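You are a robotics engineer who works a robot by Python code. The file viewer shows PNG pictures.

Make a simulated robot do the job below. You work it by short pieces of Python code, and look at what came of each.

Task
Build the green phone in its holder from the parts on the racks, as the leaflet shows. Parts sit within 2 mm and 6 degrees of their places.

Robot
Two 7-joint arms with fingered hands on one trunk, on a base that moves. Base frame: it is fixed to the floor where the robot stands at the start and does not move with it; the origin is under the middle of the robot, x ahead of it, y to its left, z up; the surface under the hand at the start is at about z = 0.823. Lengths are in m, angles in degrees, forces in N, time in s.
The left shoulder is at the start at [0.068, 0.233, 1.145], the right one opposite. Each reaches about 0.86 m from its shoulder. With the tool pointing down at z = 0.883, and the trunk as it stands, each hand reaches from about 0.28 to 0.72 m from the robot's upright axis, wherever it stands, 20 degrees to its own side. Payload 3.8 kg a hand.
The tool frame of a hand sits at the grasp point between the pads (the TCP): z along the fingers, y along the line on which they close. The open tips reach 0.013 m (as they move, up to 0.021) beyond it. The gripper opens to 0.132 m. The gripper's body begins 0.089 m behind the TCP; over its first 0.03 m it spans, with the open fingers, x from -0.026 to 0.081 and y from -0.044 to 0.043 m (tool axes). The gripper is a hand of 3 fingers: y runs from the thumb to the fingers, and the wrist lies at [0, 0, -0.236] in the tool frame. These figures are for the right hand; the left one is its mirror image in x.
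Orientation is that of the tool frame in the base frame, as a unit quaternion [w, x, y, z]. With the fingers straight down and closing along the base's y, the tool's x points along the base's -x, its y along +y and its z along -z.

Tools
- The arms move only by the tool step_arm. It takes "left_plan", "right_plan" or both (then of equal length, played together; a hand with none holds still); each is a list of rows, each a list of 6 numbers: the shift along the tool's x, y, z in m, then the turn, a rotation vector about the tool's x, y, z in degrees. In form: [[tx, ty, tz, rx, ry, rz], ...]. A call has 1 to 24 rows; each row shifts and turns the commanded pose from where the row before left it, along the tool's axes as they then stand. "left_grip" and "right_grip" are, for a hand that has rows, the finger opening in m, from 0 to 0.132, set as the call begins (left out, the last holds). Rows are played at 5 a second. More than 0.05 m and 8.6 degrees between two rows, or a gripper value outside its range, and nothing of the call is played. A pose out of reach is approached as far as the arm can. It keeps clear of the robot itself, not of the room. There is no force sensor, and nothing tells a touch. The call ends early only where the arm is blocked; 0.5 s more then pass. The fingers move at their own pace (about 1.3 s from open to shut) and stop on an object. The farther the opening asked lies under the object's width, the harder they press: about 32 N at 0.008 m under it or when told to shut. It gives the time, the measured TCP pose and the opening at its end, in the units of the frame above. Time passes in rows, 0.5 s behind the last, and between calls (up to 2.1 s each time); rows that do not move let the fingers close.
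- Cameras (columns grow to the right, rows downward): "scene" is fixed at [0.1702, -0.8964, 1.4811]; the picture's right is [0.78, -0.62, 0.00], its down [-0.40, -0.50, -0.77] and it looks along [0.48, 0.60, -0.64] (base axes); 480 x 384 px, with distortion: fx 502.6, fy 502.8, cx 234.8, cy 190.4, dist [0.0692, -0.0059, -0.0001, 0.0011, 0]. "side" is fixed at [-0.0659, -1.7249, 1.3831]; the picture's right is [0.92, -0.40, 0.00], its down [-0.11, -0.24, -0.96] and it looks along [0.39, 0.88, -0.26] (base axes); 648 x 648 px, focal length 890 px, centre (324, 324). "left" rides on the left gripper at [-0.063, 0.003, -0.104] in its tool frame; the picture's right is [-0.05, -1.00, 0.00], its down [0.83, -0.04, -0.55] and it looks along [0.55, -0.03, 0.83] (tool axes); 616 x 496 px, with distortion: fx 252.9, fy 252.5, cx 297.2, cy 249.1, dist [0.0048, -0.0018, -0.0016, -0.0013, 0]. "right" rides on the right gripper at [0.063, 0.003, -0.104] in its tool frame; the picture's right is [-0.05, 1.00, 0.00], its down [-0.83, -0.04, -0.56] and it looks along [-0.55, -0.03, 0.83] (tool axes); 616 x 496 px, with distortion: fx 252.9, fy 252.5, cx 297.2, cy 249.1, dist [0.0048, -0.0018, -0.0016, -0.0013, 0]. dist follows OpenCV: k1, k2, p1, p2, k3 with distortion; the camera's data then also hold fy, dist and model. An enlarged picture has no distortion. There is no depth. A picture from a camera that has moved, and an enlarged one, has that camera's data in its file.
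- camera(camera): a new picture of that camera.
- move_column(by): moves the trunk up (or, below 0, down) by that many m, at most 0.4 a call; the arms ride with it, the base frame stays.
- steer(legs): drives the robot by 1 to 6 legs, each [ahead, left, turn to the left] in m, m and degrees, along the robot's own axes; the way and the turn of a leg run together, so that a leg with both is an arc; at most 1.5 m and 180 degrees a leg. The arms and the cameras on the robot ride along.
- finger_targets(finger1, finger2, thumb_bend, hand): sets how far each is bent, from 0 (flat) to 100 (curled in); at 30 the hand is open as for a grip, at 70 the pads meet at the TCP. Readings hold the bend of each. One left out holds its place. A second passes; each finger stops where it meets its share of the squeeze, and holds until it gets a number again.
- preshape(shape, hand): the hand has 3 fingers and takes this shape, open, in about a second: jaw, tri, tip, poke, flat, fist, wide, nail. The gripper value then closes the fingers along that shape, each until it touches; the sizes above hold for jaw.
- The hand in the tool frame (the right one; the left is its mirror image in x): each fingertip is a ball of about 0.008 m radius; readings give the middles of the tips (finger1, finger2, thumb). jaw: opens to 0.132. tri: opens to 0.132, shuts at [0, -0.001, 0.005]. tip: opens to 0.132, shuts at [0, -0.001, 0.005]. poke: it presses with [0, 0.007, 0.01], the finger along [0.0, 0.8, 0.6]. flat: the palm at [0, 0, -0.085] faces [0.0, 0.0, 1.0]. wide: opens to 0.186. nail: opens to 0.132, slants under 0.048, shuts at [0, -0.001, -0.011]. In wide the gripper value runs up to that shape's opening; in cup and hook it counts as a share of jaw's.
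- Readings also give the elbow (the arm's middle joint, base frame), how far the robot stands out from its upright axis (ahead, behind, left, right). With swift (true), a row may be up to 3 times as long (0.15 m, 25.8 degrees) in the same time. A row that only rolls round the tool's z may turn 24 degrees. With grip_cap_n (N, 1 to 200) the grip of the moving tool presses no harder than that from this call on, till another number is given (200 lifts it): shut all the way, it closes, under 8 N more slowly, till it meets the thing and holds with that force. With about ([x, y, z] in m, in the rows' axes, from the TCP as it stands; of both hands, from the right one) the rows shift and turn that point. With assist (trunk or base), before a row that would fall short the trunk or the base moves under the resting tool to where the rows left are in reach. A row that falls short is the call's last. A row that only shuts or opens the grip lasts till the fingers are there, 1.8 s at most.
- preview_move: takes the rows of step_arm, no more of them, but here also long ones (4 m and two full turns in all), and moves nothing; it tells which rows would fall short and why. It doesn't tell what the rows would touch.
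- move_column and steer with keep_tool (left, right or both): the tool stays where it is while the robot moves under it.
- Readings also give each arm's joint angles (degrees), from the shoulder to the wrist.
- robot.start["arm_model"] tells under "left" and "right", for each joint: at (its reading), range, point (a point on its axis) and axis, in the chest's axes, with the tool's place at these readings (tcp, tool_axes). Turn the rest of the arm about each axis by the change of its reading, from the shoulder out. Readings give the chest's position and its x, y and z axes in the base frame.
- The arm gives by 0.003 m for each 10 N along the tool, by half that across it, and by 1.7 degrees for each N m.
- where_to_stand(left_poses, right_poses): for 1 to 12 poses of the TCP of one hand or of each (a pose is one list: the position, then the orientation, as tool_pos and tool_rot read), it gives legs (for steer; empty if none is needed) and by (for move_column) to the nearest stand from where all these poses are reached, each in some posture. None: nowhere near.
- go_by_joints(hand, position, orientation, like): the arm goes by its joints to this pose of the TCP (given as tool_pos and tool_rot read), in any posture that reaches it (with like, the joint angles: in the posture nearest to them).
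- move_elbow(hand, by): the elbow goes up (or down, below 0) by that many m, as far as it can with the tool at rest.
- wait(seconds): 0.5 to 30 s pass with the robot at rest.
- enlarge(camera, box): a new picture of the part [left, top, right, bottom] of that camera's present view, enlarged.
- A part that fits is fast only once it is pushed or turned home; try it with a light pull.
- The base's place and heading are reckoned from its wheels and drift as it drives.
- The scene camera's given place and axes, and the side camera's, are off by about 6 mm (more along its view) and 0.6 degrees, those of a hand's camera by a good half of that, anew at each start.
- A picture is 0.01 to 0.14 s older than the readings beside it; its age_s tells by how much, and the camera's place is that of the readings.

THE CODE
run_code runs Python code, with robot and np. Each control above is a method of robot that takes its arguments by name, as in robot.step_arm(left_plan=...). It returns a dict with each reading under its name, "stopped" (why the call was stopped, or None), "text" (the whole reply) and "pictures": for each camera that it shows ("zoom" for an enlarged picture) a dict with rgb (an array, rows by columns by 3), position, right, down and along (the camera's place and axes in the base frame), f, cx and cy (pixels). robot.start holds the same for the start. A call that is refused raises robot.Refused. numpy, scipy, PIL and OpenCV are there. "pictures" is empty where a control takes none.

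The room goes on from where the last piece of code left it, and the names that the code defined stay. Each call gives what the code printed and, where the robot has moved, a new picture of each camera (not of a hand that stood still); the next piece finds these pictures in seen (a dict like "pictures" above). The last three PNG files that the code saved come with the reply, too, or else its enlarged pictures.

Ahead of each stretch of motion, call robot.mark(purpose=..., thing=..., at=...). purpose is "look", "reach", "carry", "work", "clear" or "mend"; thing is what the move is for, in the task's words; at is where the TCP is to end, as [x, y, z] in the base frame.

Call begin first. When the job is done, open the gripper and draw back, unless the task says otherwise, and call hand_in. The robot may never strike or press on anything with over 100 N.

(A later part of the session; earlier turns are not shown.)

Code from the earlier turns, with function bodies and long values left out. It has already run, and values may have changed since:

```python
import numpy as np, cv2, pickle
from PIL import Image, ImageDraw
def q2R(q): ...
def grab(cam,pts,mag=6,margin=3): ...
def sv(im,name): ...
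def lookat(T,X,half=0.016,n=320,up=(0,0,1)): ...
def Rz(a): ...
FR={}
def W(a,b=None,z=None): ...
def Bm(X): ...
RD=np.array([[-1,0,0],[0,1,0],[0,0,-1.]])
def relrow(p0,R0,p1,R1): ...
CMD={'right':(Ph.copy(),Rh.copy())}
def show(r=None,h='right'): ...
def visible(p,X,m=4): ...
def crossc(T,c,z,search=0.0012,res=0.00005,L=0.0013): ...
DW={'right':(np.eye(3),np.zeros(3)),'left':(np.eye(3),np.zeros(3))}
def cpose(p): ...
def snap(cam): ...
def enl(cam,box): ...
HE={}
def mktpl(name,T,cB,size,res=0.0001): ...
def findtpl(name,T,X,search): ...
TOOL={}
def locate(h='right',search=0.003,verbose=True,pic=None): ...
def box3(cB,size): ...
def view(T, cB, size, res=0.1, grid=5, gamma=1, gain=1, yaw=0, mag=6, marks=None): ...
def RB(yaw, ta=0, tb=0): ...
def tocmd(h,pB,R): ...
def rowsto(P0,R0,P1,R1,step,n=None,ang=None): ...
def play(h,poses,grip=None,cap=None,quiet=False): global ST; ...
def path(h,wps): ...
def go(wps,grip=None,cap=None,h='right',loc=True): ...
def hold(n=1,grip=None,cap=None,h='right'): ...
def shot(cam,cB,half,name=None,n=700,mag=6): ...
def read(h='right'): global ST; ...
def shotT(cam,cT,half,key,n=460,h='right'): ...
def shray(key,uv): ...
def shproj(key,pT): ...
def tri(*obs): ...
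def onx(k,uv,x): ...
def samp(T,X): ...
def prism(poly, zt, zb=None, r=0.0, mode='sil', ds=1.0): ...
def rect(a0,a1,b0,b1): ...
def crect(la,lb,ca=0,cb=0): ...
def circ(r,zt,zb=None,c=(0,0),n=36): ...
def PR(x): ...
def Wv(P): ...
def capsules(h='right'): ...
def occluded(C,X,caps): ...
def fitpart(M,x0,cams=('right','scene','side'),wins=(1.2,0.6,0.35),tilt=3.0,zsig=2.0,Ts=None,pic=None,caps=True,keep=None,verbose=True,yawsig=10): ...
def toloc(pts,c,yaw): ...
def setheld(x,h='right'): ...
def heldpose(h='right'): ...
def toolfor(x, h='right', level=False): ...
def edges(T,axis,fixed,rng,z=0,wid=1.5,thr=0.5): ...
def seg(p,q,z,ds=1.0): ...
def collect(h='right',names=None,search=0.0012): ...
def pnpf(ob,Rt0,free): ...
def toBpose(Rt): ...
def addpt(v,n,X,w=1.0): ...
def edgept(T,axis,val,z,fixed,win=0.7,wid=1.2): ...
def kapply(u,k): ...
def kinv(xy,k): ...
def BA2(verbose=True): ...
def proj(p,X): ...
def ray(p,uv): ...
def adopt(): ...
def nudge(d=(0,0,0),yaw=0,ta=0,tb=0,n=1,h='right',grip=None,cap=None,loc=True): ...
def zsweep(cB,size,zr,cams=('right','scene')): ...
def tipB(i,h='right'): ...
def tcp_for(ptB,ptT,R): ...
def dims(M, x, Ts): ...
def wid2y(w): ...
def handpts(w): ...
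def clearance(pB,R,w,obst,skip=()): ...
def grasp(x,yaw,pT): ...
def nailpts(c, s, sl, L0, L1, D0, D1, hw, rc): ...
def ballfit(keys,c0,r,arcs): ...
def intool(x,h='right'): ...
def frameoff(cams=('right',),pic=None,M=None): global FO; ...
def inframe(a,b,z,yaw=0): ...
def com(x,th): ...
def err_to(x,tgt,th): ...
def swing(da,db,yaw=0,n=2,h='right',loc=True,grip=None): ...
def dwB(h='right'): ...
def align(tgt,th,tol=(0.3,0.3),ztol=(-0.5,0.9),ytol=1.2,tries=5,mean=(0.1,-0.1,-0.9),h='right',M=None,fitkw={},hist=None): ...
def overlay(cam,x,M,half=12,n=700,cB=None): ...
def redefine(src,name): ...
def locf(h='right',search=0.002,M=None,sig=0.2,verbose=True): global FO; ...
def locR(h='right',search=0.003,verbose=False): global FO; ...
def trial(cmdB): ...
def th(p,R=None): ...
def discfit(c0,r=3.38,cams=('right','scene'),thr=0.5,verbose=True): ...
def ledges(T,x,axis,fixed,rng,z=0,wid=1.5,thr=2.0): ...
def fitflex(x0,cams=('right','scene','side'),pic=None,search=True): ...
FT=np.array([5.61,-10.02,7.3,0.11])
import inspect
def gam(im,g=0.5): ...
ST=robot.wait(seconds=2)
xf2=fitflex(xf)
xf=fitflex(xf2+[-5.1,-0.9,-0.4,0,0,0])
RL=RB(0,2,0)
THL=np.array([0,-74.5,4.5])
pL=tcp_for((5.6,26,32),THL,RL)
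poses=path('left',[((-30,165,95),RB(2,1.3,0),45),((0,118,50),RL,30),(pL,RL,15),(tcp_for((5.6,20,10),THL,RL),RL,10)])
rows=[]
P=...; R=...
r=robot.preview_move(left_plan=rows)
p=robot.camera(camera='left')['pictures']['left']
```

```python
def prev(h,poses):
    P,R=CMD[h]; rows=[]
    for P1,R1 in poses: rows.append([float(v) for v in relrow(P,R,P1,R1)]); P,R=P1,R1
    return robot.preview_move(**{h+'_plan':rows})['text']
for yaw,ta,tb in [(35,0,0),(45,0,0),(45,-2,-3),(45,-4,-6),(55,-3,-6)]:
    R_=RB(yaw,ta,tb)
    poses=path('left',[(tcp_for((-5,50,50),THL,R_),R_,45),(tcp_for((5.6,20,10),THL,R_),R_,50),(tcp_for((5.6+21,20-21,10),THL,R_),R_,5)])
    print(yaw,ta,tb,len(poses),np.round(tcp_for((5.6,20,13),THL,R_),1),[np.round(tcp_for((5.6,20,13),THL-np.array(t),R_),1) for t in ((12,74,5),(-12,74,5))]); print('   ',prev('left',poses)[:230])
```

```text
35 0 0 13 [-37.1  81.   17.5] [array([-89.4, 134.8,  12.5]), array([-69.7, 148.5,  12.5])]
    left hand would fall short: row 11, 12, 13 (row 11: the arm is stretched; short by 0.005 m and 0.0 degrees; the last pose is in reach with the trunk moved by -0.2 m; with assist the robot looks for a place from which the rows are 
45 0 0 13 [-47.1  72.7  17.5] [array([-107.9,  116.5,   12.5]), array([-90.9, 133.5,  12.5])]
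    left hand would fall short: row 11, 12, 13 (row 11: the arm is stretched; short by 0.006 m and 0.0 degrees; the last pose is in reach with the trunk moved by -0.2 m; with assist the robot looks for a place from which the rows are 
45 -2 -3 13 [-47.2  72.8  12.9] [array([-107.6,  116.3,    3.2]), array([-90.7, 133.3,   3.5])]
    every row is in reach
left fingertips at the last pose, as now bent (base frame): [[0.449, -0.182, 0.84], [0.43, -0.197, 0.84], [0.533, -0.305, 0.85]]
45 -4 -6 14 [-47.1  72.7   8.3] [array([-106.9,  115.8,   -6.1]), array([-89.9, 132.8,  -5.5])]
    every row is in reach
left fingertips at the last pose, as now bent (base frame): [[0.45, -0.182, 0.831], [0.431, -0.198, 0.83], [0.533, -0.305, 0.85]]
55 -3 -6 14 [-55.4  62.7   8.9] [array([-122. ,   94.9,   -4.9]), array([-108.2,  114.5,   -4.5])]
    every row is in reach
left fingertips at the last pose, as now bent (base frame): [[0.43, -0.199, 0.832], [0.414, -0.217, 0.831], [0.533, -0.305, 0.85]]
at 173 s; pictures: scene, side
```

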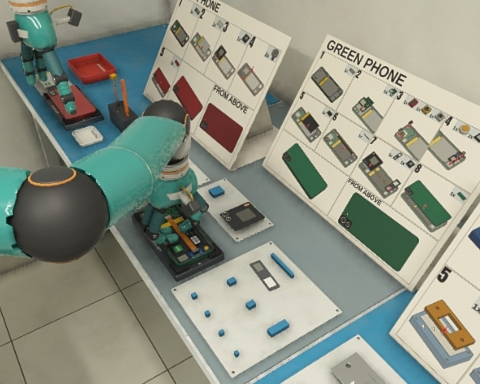

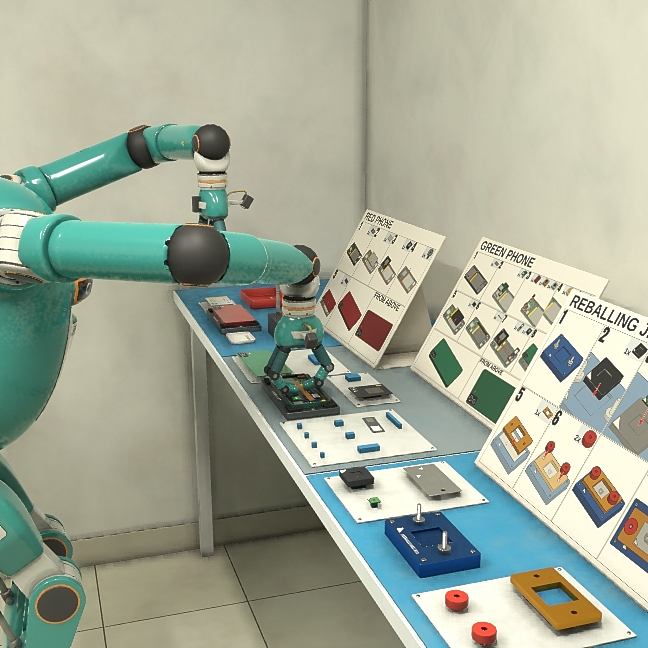

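```python
RL=RB(40,-2,-3)
thL=lambda p:tcp_for(p,THL,RL)
poses=path('left',[(thL((-12,75,75)),RL,42),(thL((0,42,45)),RL,25),(thL((5.4,25,30)),RL,13)])
print(len(poses),prev('left',poses)[:200])
robot.mark(purpose='mend',thing='flex cable',at=[float(v) for v in W(thL((5.4,25,30)))])
play('left',poses)
locate('left',search=0.005,pic='z1.png'); locate('right')
print('left thumb',tipB(2,'left'))
xf=fitflex(xf)
```

```text
9 every row is in reach
left fingertips at the last pose, as now bent (base frame): [[0.442, -0.147, 0.86], [0.422, -0.161, 0.86], [0.515, -0.277, 0.87]]
t 175.6 stop None B [-43.21  82.2   30.15] cmd [-42.49  82.31  29.89] roterr [0.07 0.03 0.08] w 0.1322 bend [30.0, 30.0, 30.0] tips [[-0.0124, 0.0742, 0.0053], [0.0119, 0.0737, 0.0048], [-0.0003, -0.0745, 0.0045]] q [118.8, -0.9, -85.9, 48.6, -81.5, 78.2, 17.6] chest [0.0237, 0.0005, 1.1274]
true TCP B [-43.05  80.85  29.83] yaw 39.99 tilt(b,a) -2.97 -1.88 | true-cmd [-0.56 -1.46 -0.06] | sd [0.11 0.11 0.19] L2:0.3 P1:0.3 P2:0.4 T1:0.5
true TCP B [-1.37 -9.4   2.07] yaw 93.43 tilt(b,a) 0.27 -0.10 | true-cmd [-1.82  0.65 -0.63] | sd [0.04 0.04 0.08] B2:1.2 B4:0.9 L2:1.5 H1:0.8 P1:0.2 P2:0.5 SH2:0.9
left thumb [ 5.22485033 23.92816462 29.69307017]
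part a,b,z [ 4.49 -9.99  7.05] yaw 0.26 tilt(a,b) -0.28 0.57 sd [0.02 0.03 0.05 0.03 0.05 0.53] [('right', 180, 0.067), ('scene', 200, 0.05), ('side', 190, 0.085)]
at 176 s; pictures: scene, left, side, z1.png
```

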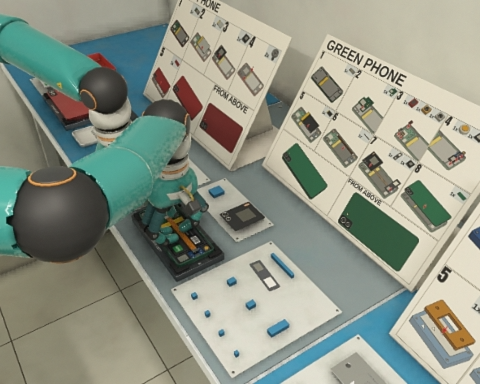

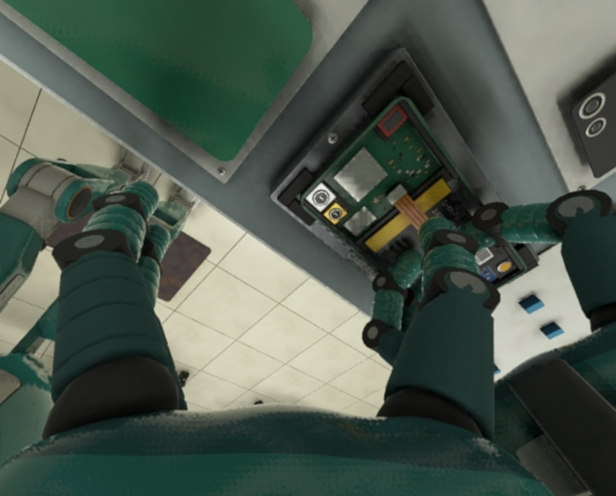

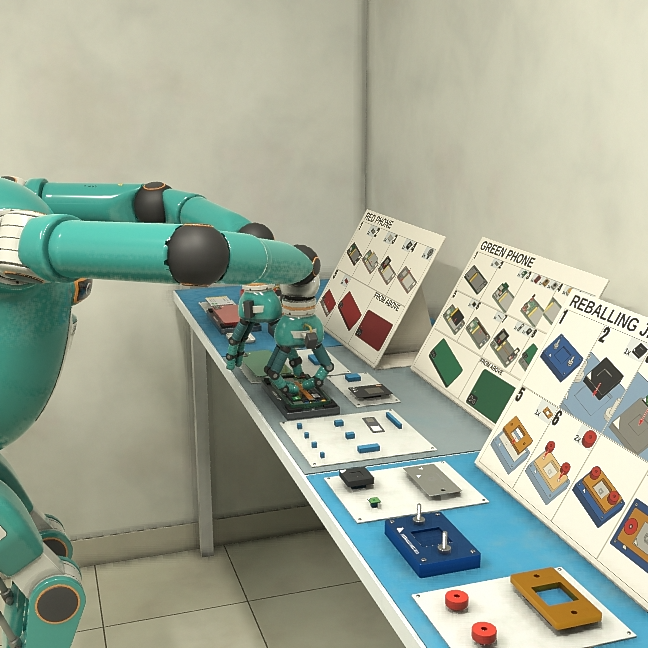

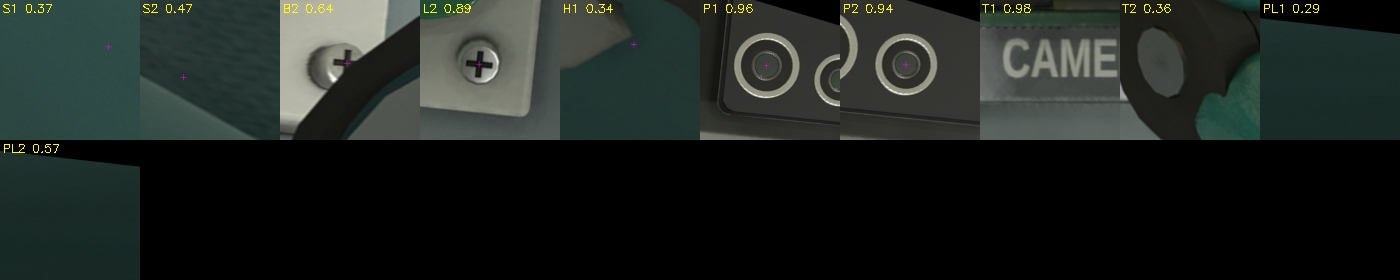

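```python
def ballov(cam,cB,r=8,half=22,n=460):
    X=W(cB); T=grab(cam,X+np.array([[a,b,c] for a in(-1,1) for b in(-1,1) for c in(-1,1)])*half/1000)
    im,(X0,rv,dn,hf,nn)=lookat(T,X,half/1000,n,(0,0,1)); im=gam(im,0.7).copy()
    for t in np.arange(0,360,10): cv2.circle(im,(int(nn/2+r/half*nn/2*np.cos(np.radians(t))),int(nn/2+r/half*nn/2*np.sin(np.radians(t)))),1,(255,0,255),-1)
    return im
c=tipB(2,'left')
sv(np.hstack([ballov('right',c),ballov('side',c),ballov('left',c)]),'z1.png')
sv(np.hstack([shot('side',(-10,20,70),100),shot('scene',(0,10,20),60)]),'z2.png')
print(ST['right_fingertips'],intool(xf))
```

```text
[[0.0121, 0.0134, -0.0115], [-0.0116, 0.0135, -0.0107], [0.0004, -0.0139, -0.0116]] [ 0.95 -5.79 -5.  ]
at 176 s; pictures: z1.png, z2.png
```

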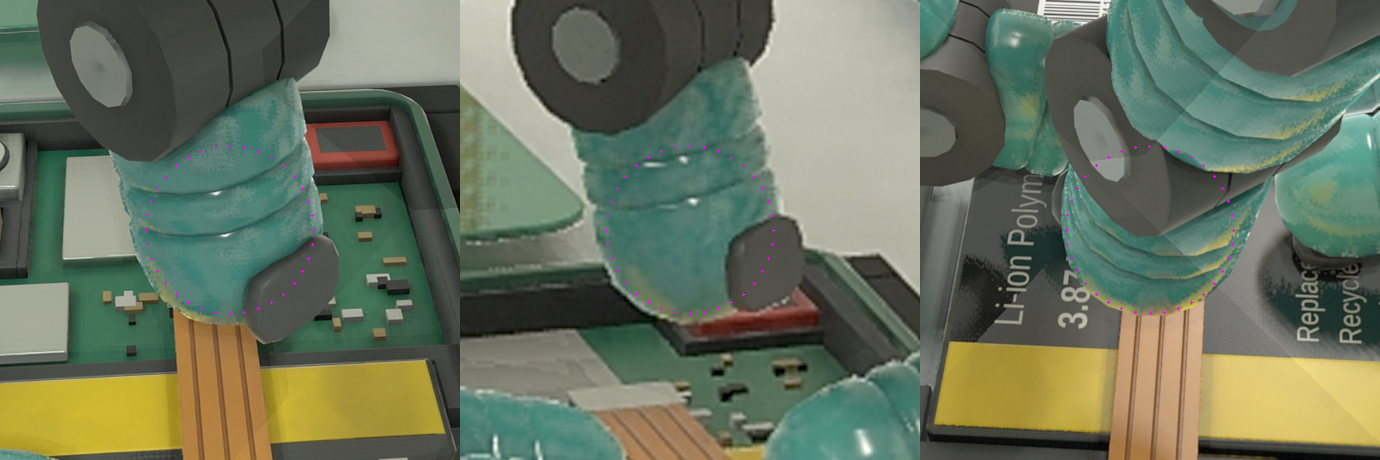

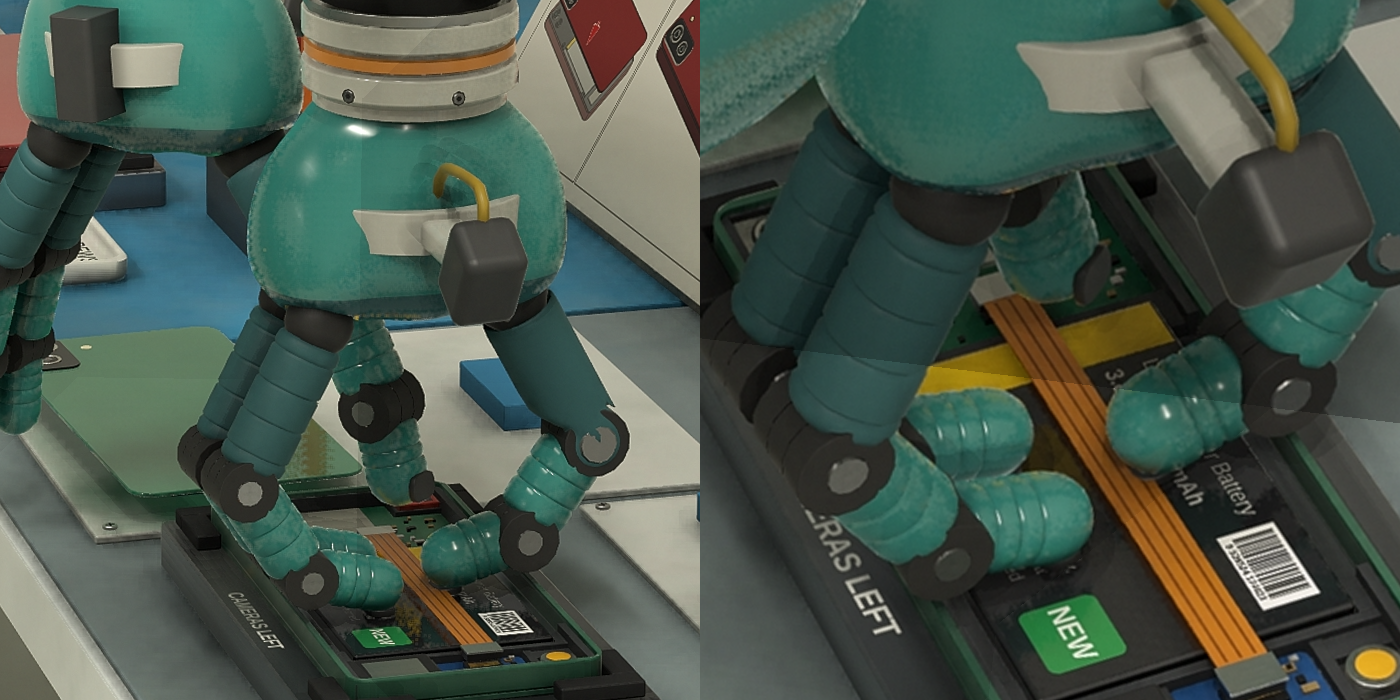

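```python
def play2(pl,pr,gl=None,gr=None,cap=None):
    global ST
    n=max(len(pl),len(pr)); kw={}
    for h,ps,g in(('left',pl,gl),('right',pr,gr)):
        ps=list(ps)+[ps[-1]]*(n-len(ps)); P,R=CMD[h]; rows=[]
        for P1,R1 in ps: rows.append([float(v) for v in relrow(P,R,P1,R1)]); P,R=P1,R1
        kw[h+'_plan']=rows
        if g is not None: kw[h+'_grip']=float(g)
    if cap is not None: kw['grip_cap_n']=float(cap)
    ST=robot.step_arm(**kw); CMD['left']=pl[-1]; CMD['right']=pr[-1]
    if ST['stopped']: print('STOPPED',ST['stopped'],ST['text'][:500])
    show(ST,'left'); show(ST,'right')
def rel(h,d,n=1):
    P,R=CMD[h]; return rowsto(P,R,P+Rz(FR['yaw'])@(np.array(d)/1000.),R,1,n=n)
robot.mark(purpose='mend',thing='flex cable',at=[float(v) for v in W(thL((5.8,20,18)))])
play2(path('left',[(thL((5.8,20,18)),RL,4.5)]),rel('right',(0.9,0,0)))
locate('left',search=0.003); locate('right')
print('left thumb',tipB(2,'left'))
xf=fitflex(xf+[0.7,0,-0.3,0,0,0]); print(intool(xf))
sv(np.hstack([shot('side',(5,5,12),35),shot('right',(5,10,8),30)]),'z1.png')
```

```text
t 176.4 stop None B [-43.57  77.94  18.45] cmd [-41.65  78.61  18.06] roterr [-0.12 -0.17 -0.07] w 0.1322 bend [30.0, 30.0, 30.0] tips [[-0.0124, 0.0742, 0.0053], [0.0119, 0.0737, 0.0048], [-0.0003, -0.0745, 0.0045]] q [117.9, -2.3, -86.4, 46.7, -82.0, 77.4, 16.9] chest [0.0237, 0.0005, 1.1274]
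t 176.4 stop None B [-1.73 -8.71  1.95] cmd [  1.35 -10.05   2.7 ] roterr [-0.32  0.01  0.19] w 0.0099 bend [72.0, 72.0, 58.0] tips [[0.0121, 0.0134, -0.0115], [-0.0116, 0.0135, -0.0107], [0.0002, -0.0136, -0.0111]] q [90.1, 76.6, -76.5, 99.2, -88.2, 77.2, 45.7] chest [0.0237, 0.0005, 1.1274]
true TCP B [-41.98  77.7   18.92] yaw 40.03 tilt(b,a) -3.02 -1.97 | true-cmd [-0.33 -0.91  0.87] | sd [0.09 0.1  0.18] B2:0.0 L2:0.1 T1:0.1
true TCP B [ 0.08 -8.85  2.09] yaw 93.44 tilt(b,a) 0.28 -0.09 | true-cmd [-1.27  1.2  -0.61] | sd [0.04 0.04 0.08] B2:1.0 B4:1.4 L2:1.3 H1:0.4 P1:0.6 P2:0.5 SH2:0.9
left thumb [ 6.33640943 20.81414556 18.91867796]
part a,b,z [ 6.18 -9.44  5.86] yaw 0.20 tilt(a,b) -0.34 -0.83 sd [0.02 0.03 0.05 0.04 0.05 0.6 ] [('right', 165, 0.051), ('scene', 184, 0.043), ('side', 164, 0.08)]
[ 0.96 -6.04 -3.79]
at 176 s; pictures: scene, left, side, z1.png
```

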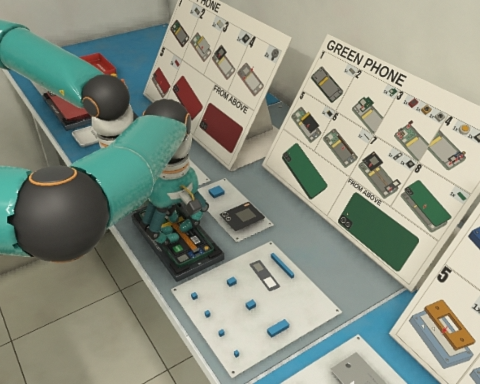

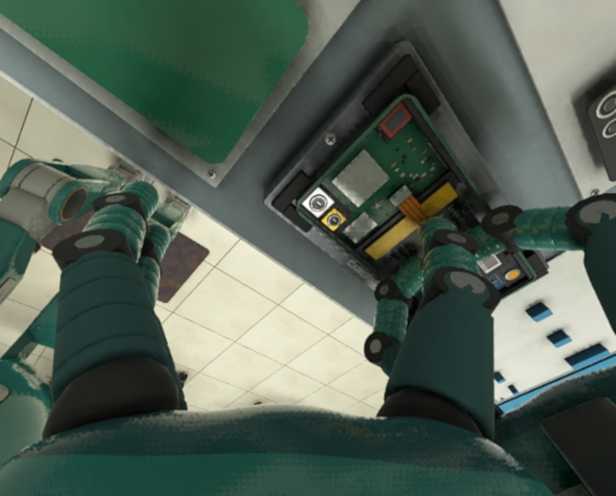

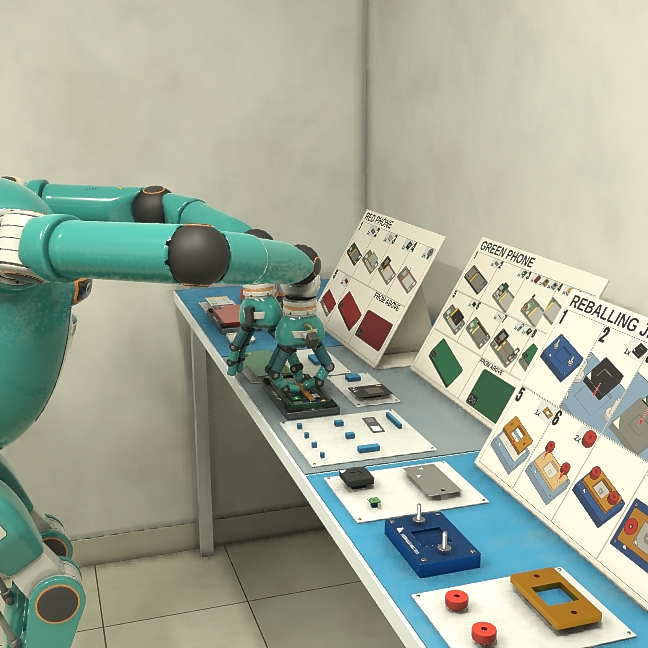

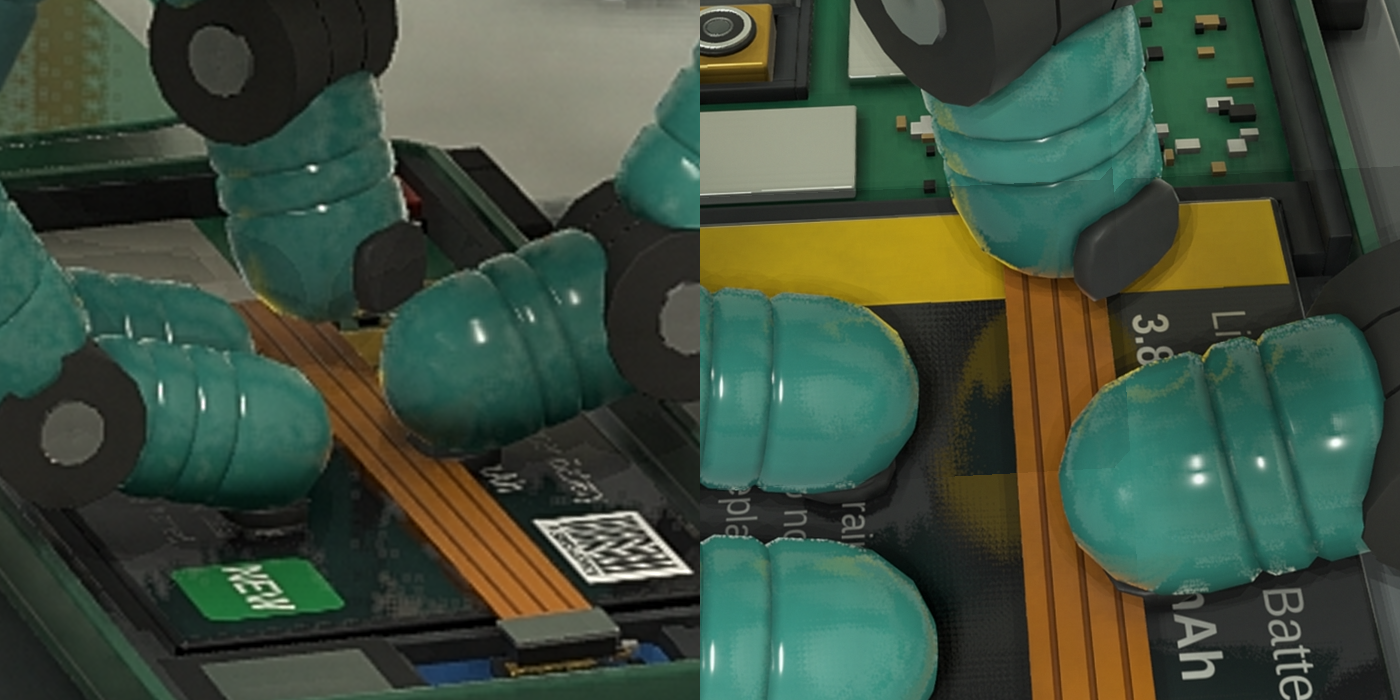

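```python
robot.mark(purpose='mend',thing='flex cable',at=[float(v) for v in W(thL((5.8,20.5,12)))])
P,R=CMD['left']; Rb=Rz(FR['yaw'])
pl=[(P+Rb@(np.array(d)/1000.),R) for d in [(-0.6,0,-1.2),(-0.6,0,-2.4),(-0.6,0,-3.6),(-0.6,0,-4.8),(-0.6,0,-6.2),(-0.6,0,-7.6),(-0.6,0,-9),(-0.6,0,-10.4)]]
play2(pl,rel('right',(-0.45,-0.2,0)))
dL0=DW['left']
locate('left',search=0.005); locate('right')
print('left thumb',tipB(2,'left'))
xf=fitflex(xf+[-0.3,-0.2,-0.4,0,0,0]); print(intool(xf))
sv(np.hstack([shot('side',(5,5,12),35),shot('right',(5,10,8),30)]),'z1.png')
sv(np.hstack([gam(shot('right',(9,-9,6),10)),gam(shot('side',(9,-9,6),8))]),'z2.png')
sv(np.hstack([gam(shot('scene',(6,-62,4),10)),gam(shot('side',(6,-62,4),10))]),'z3.png')
```

```text
t 178.2 stop None B [-42.43  76.65  11.95] cmd [-42.25  78.61   7.66] roterr [ 0.49 -0.22 -0.07] w 0.1322 bend [30.0, 30.0, 30.0] tips [[-0.0124, 0.0742, 0.0053], [0.0119, 0.0737, 0.0048], [-0.0003, -0.0764, 0.0037]] q [117.1, -2.2, -86.9, 47.3, -82.6, 76.2, 17.4] chest [0.0233, 0.0008, 1.1275]
t 178.2 stop None B [-1.67 -9.31  2.45] cmd [  0.9  -10.25   2.7 ] roterr [-0.32  0.01  0.19] w 0.0101 bend [72.0, 72.0, 57.0] tips [[0.0121, 0.0134, -0.0115], [-0.0116, 0.0135, -0.0107], [0.0002, -0.0136, -0.0111]] q [90.0, 76.7, -76.6, 99.2, -88.2, 77.1, 45.6] chest [0.0233, 0.0008, 1.1275]
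true TCP B [-41.84  77.71  11.12] yaw 39.93 tilt(b,a) -3.03 -2.06 | true-cmd [ 0.41 -0.9   3.46] | sd [0.12 0.13 0.19] L2:0.1 T1:0.1
true TCP B [-0.6  -9.72  1.77] yaw 93.41 tilt(b,a) 0.30 -0.12 | true-cmd [-1.5   0.53 -0.93] | sd [0.04 0.04 0.08] B2:1.0 B4:1.2 L2:1.4 H1:0.5 P1:0.2 P2:0.6 SH2:0.9
left thumb [ 7.55436776 19.3139782  12.12398386]
part a,b,z [  5.8  -10.2    5.55] yaw -1.29 tilt(a,b) -0.48 0.36 sd [0.02 0.03 0.05 0.04 0.06 0.63] [('right', 154, 0.048), ('scene', 169, 0.069), ('side', 174, 0.072)]
[ 0.86 -6.33 -3.8 ]
at 178 s; pictures: scene, left, side, z1.png, z2.png, z3.png
```

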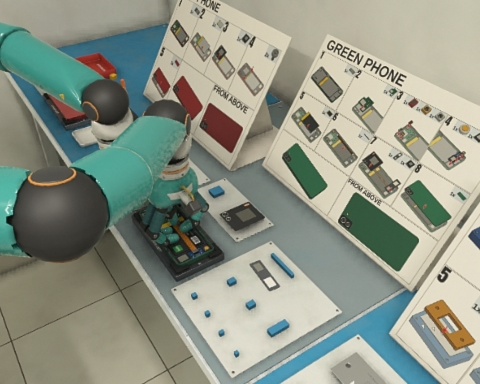

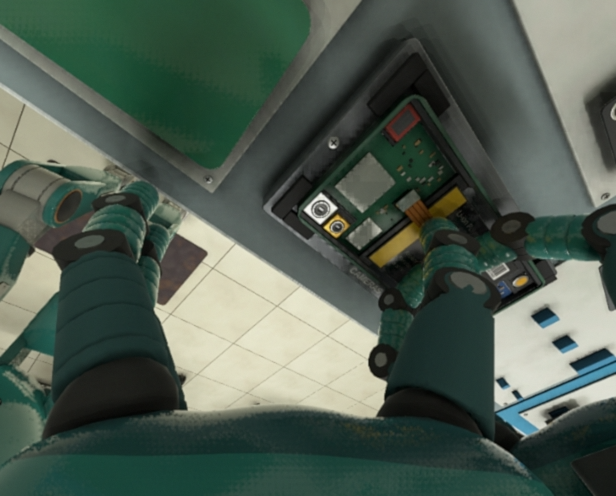

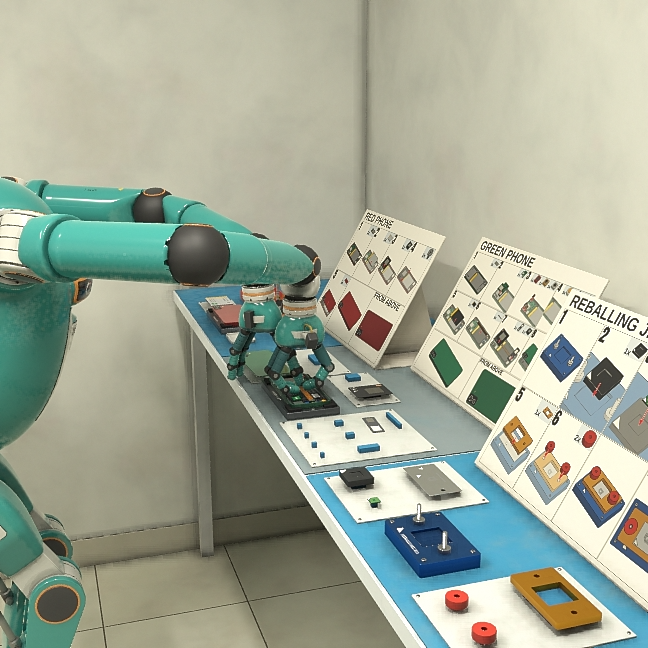

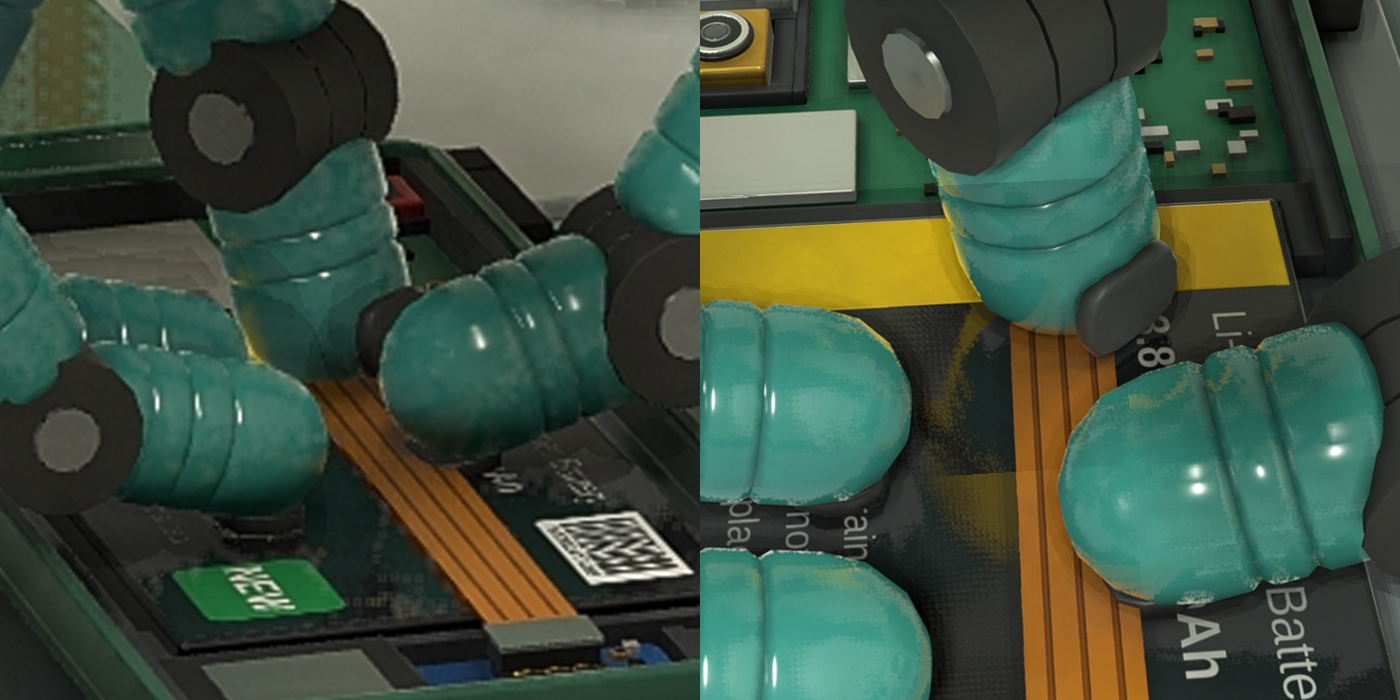

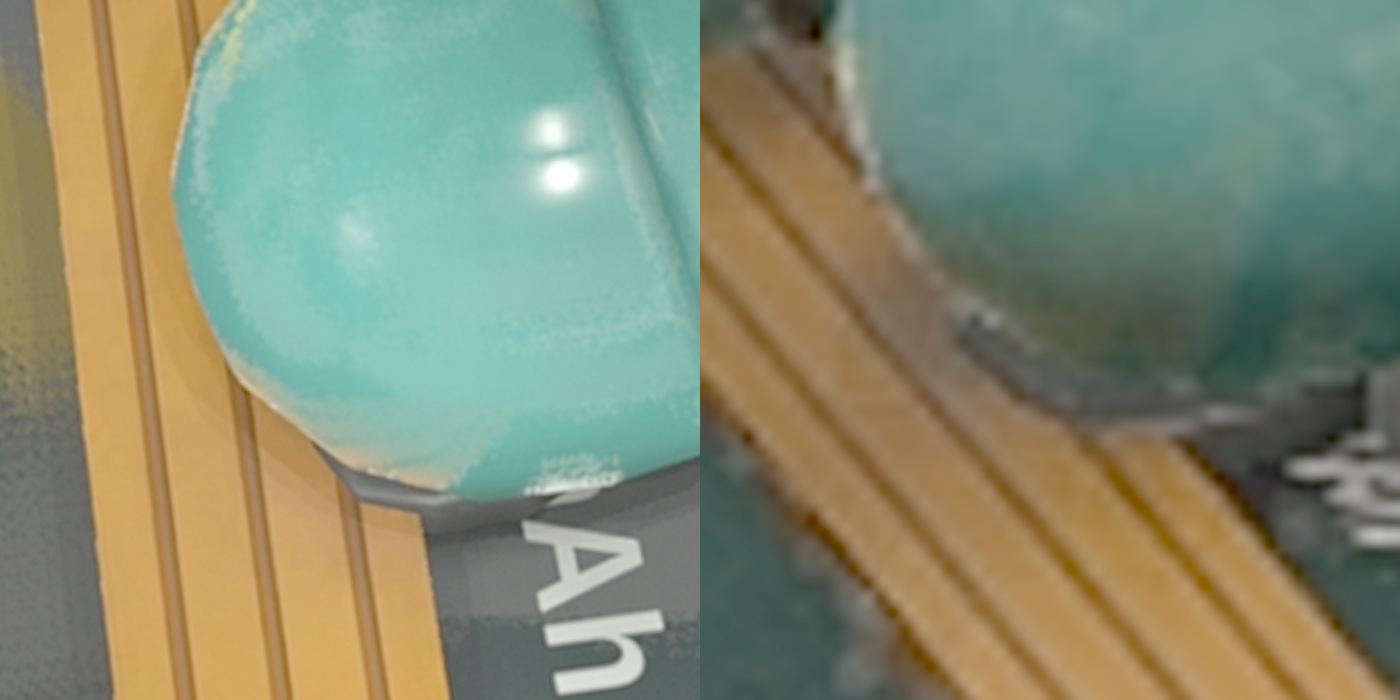

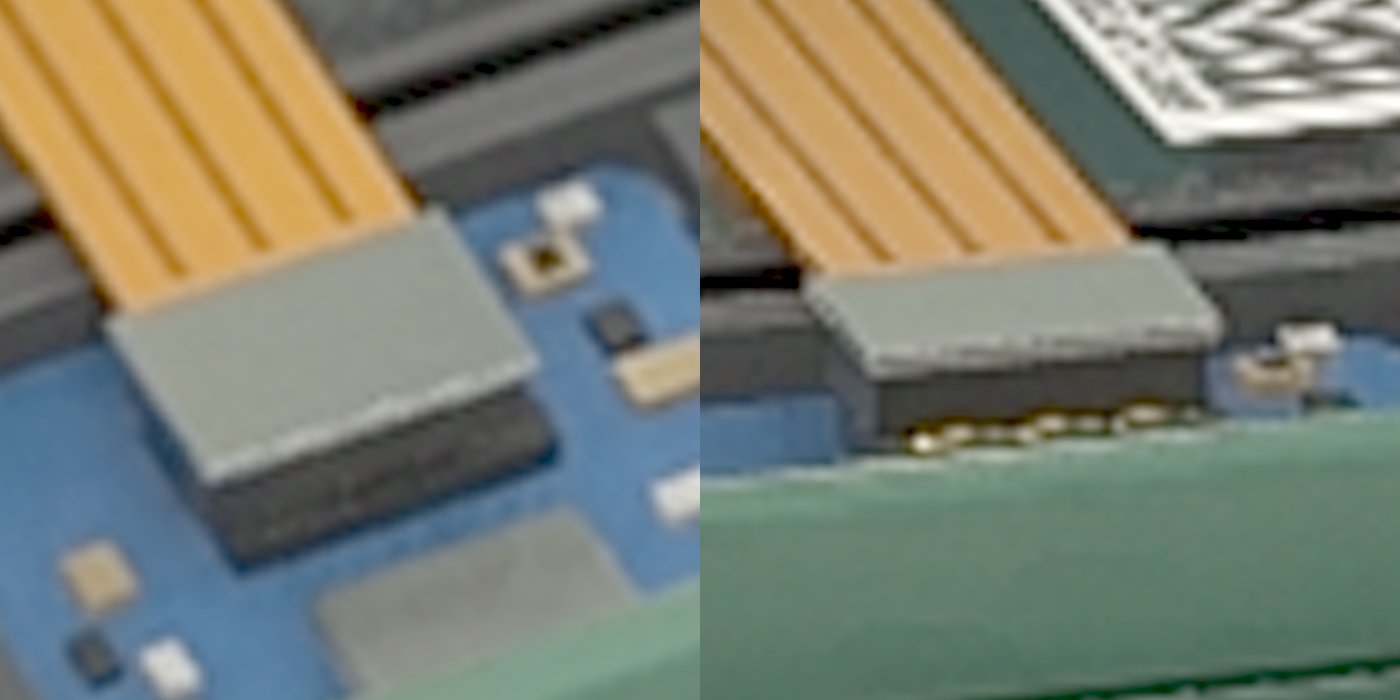

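```python
robot.mark(purpose='mend',thing='flex cable',at=[float(v) for v in W((0,-9.7,6))])
nudge((0.5,0,4.0),n=4)
xf=fitflex(xf); print(intool(xf))
sv(np.hstack([shot('side',(5,5,12),35),shot('right',(5,10,8),30)]),'z1.png')
sv(np.hstack([gam(shot('right',(9,-9,7),10)),gam(shot('side',(9,-9,7),8))]),'z2.png')
sv(np.hstack([gam(shot('scene',(6,-62,4),10)),gam(shot('side',(6,-62,4),10))]),'z3.png')
```

```text
t 179.4 stop None B [-1.72 -9.71  5.55] cmd [  1.4  -10.25   6.7 ] roterr [-0.24  0.09  0.19] w 0.01 bend [72.0, 72.0, 57.0] tips [[0.0121, 0.0134, -0.0115], [-0.0116, 0.0135, -0.0107], [0.0002, -0.0136, -0.0111]] q [90.2, 76.8, -76.4, 99.2, -88.1, 77.5, 45.6] chest [0.0235, 0.0006, 1.1274]
true TCP B [-0.23 -9.7   4.45] yaw 93.38 tilt(b,a) 0.45 -0.20 | true-cmd [-1.63  0.55 -2.25] | sd [0.07 0.07 0.36] B2:0.7 H1:0.3 P1:0.4 P2:0.7 SH2:0.9
part a,b,z [ 6.43 -9.79  6.47] yaw -1.59 tilt(a,b) -1.51 3.63 sd [0.02 0.05 0.08 0.05 0.09 0.97] [('right', 147, 0.043), ('scene', 133, 0.387), ('side', 135, 0.264)]
[ 0.49 -6.63 -2.07]
at 179 s; pictures: scene, side, z1.png, z2.png, z3.png
```

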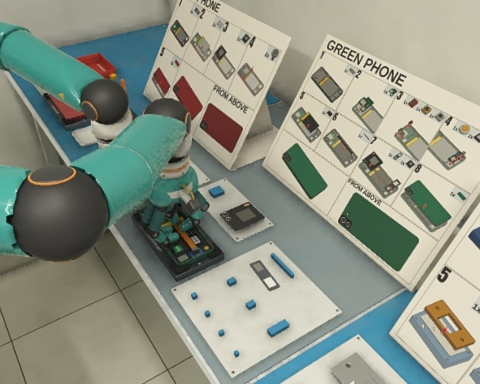

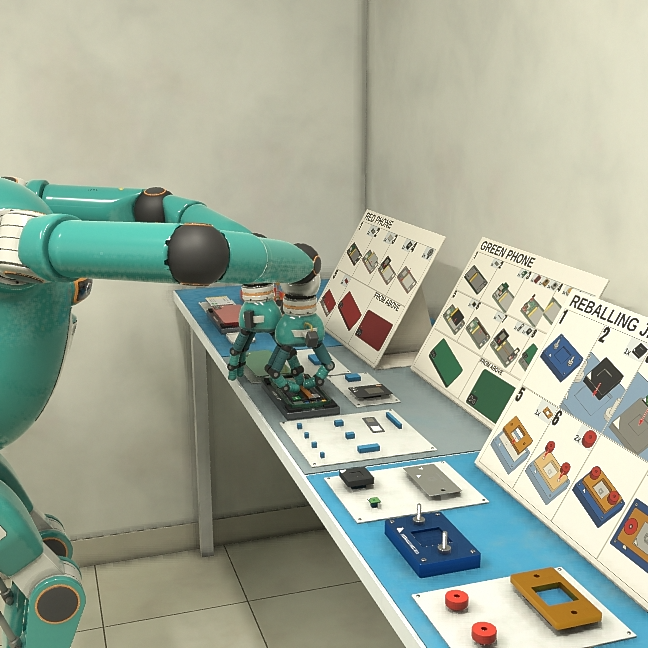

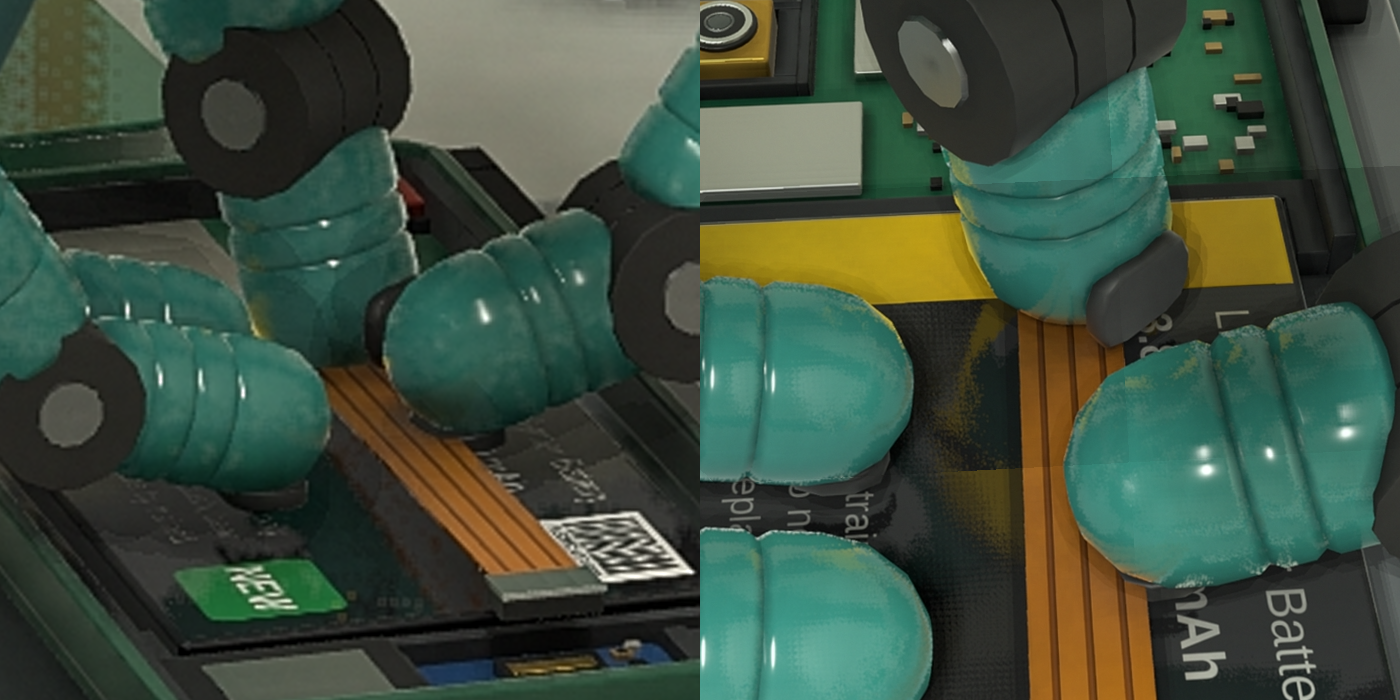

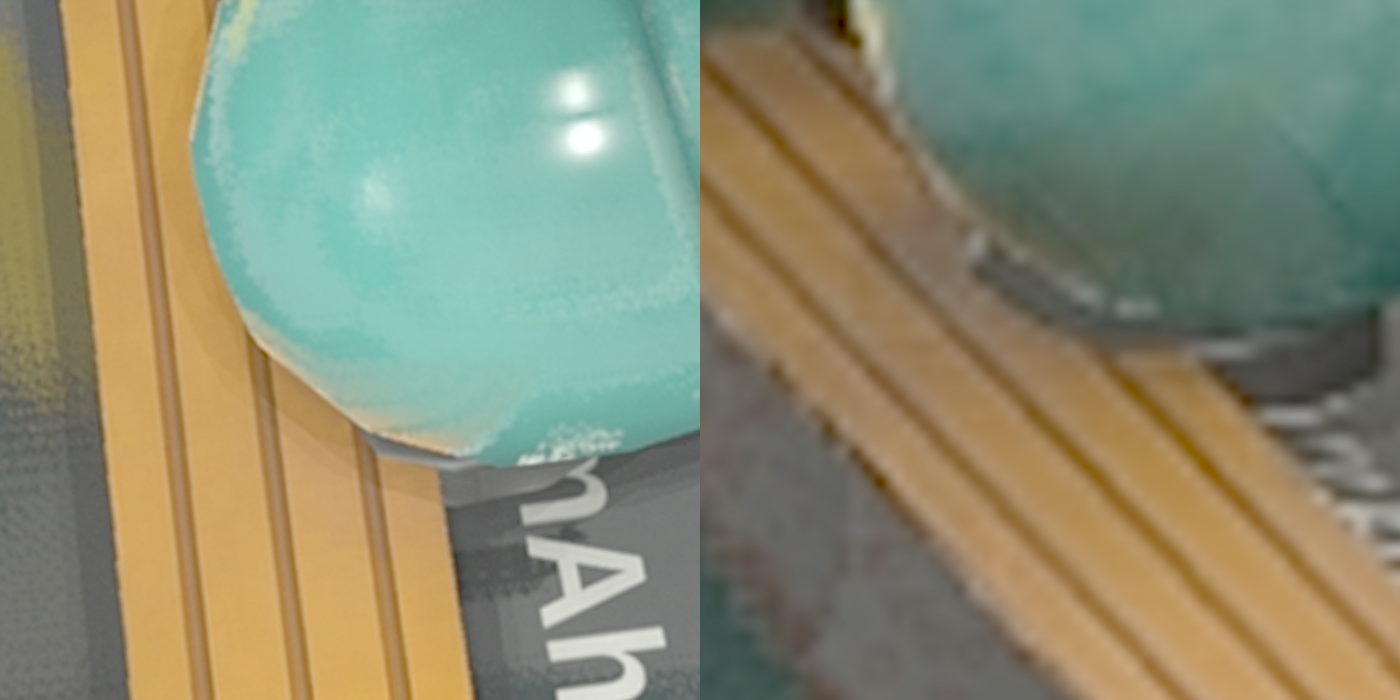

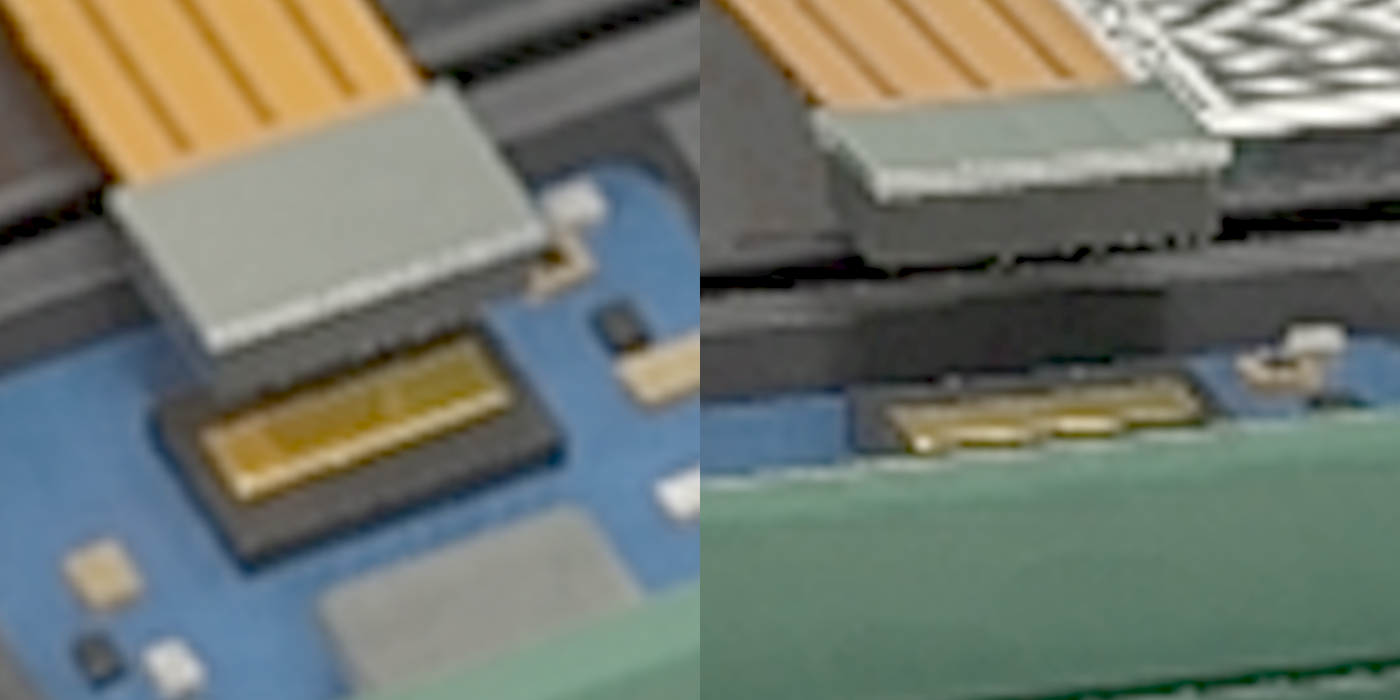

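```python
robot.mark(purpose='mend',thing='flex cable',at=[float(v) for v in W((-0.6,-9.7,2))])
play2(rel('left',(-1.1,0.3,0),4),rel('right',(-0.5,0,-4.0),4))
locate('right')
xf=fitflex([5.8,-10.2,5.5,-0.5,-0.4,0],search=2); print(intool(xf))
sv(np.hstack([shot('side',(5,5,12),35),shot('right',(5,10,8),30)]),'z1.png')
sv(np.hstack([gam(shot('scene',(6,-62,4),10)),gam(shot('left',(6,43,4),10))]),'z3.png')
```

```text
t 180.6 stop None B [-42.63  76.63  10.75] cmd [-43.35  78.91   7.66] roterr [ 1.04 -0.06 -0.22] w 0.1315 bend [30.0, 30.0, 30.0] tips [[-0.0124, 0.0742, 0.0053], [0.0119, 0.0737, 0.0048], [-0.0001, -0.0749, 0.0035]] q [117.0, -1.6, -86.9, 48.6, -82.9, 75.5, 18.1] chest [0.0235, 0.0006, 1.1274]
t 180.6 stop None B [-0.7  -9.91  2.35] cmd [  0.9  -10.25   2.7 ] roterr [-0.32  0.01  0.19] w 0.0103 bend [72.0, 72.0, 57.0] tips [[0.0121, 0.0134, -0.0115], [-0.0116, 0.0135, -0.0107], [0.0007, -0.0145, -0.0133]] q [89.9, 76.7, -76.5, 99.2, -88.2, 77.2, 45.6] chest [0.0235, 0.0006, 1.1274]
true TCP B [-0.36 -9.61  1.8 ] yaw 93.43 tilt(b,a) 0.39 -0.15 | true-cmd [-1.26  0.64 -0.9 ] | sd [0.04 0.05 0.16] B2:0.7 L2:0.9 H1:0.8 P1:0.6 P2:0.7 SH2:0.9
part a,b,z [  5.44 -10.25   6.76] yaw -2.18 tilt(a,b) -1.45 -0.16 sd [0.03 0.03 0.06 0.04 0.07 0.63] [('right', 158, 0.078), ('scene', 166, 0.045), ('side', 182, 0.108)]
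[ 1.   -5.72 -5.  ]
at 181 s; pictures: scene, side, z1.png, z3.png
```

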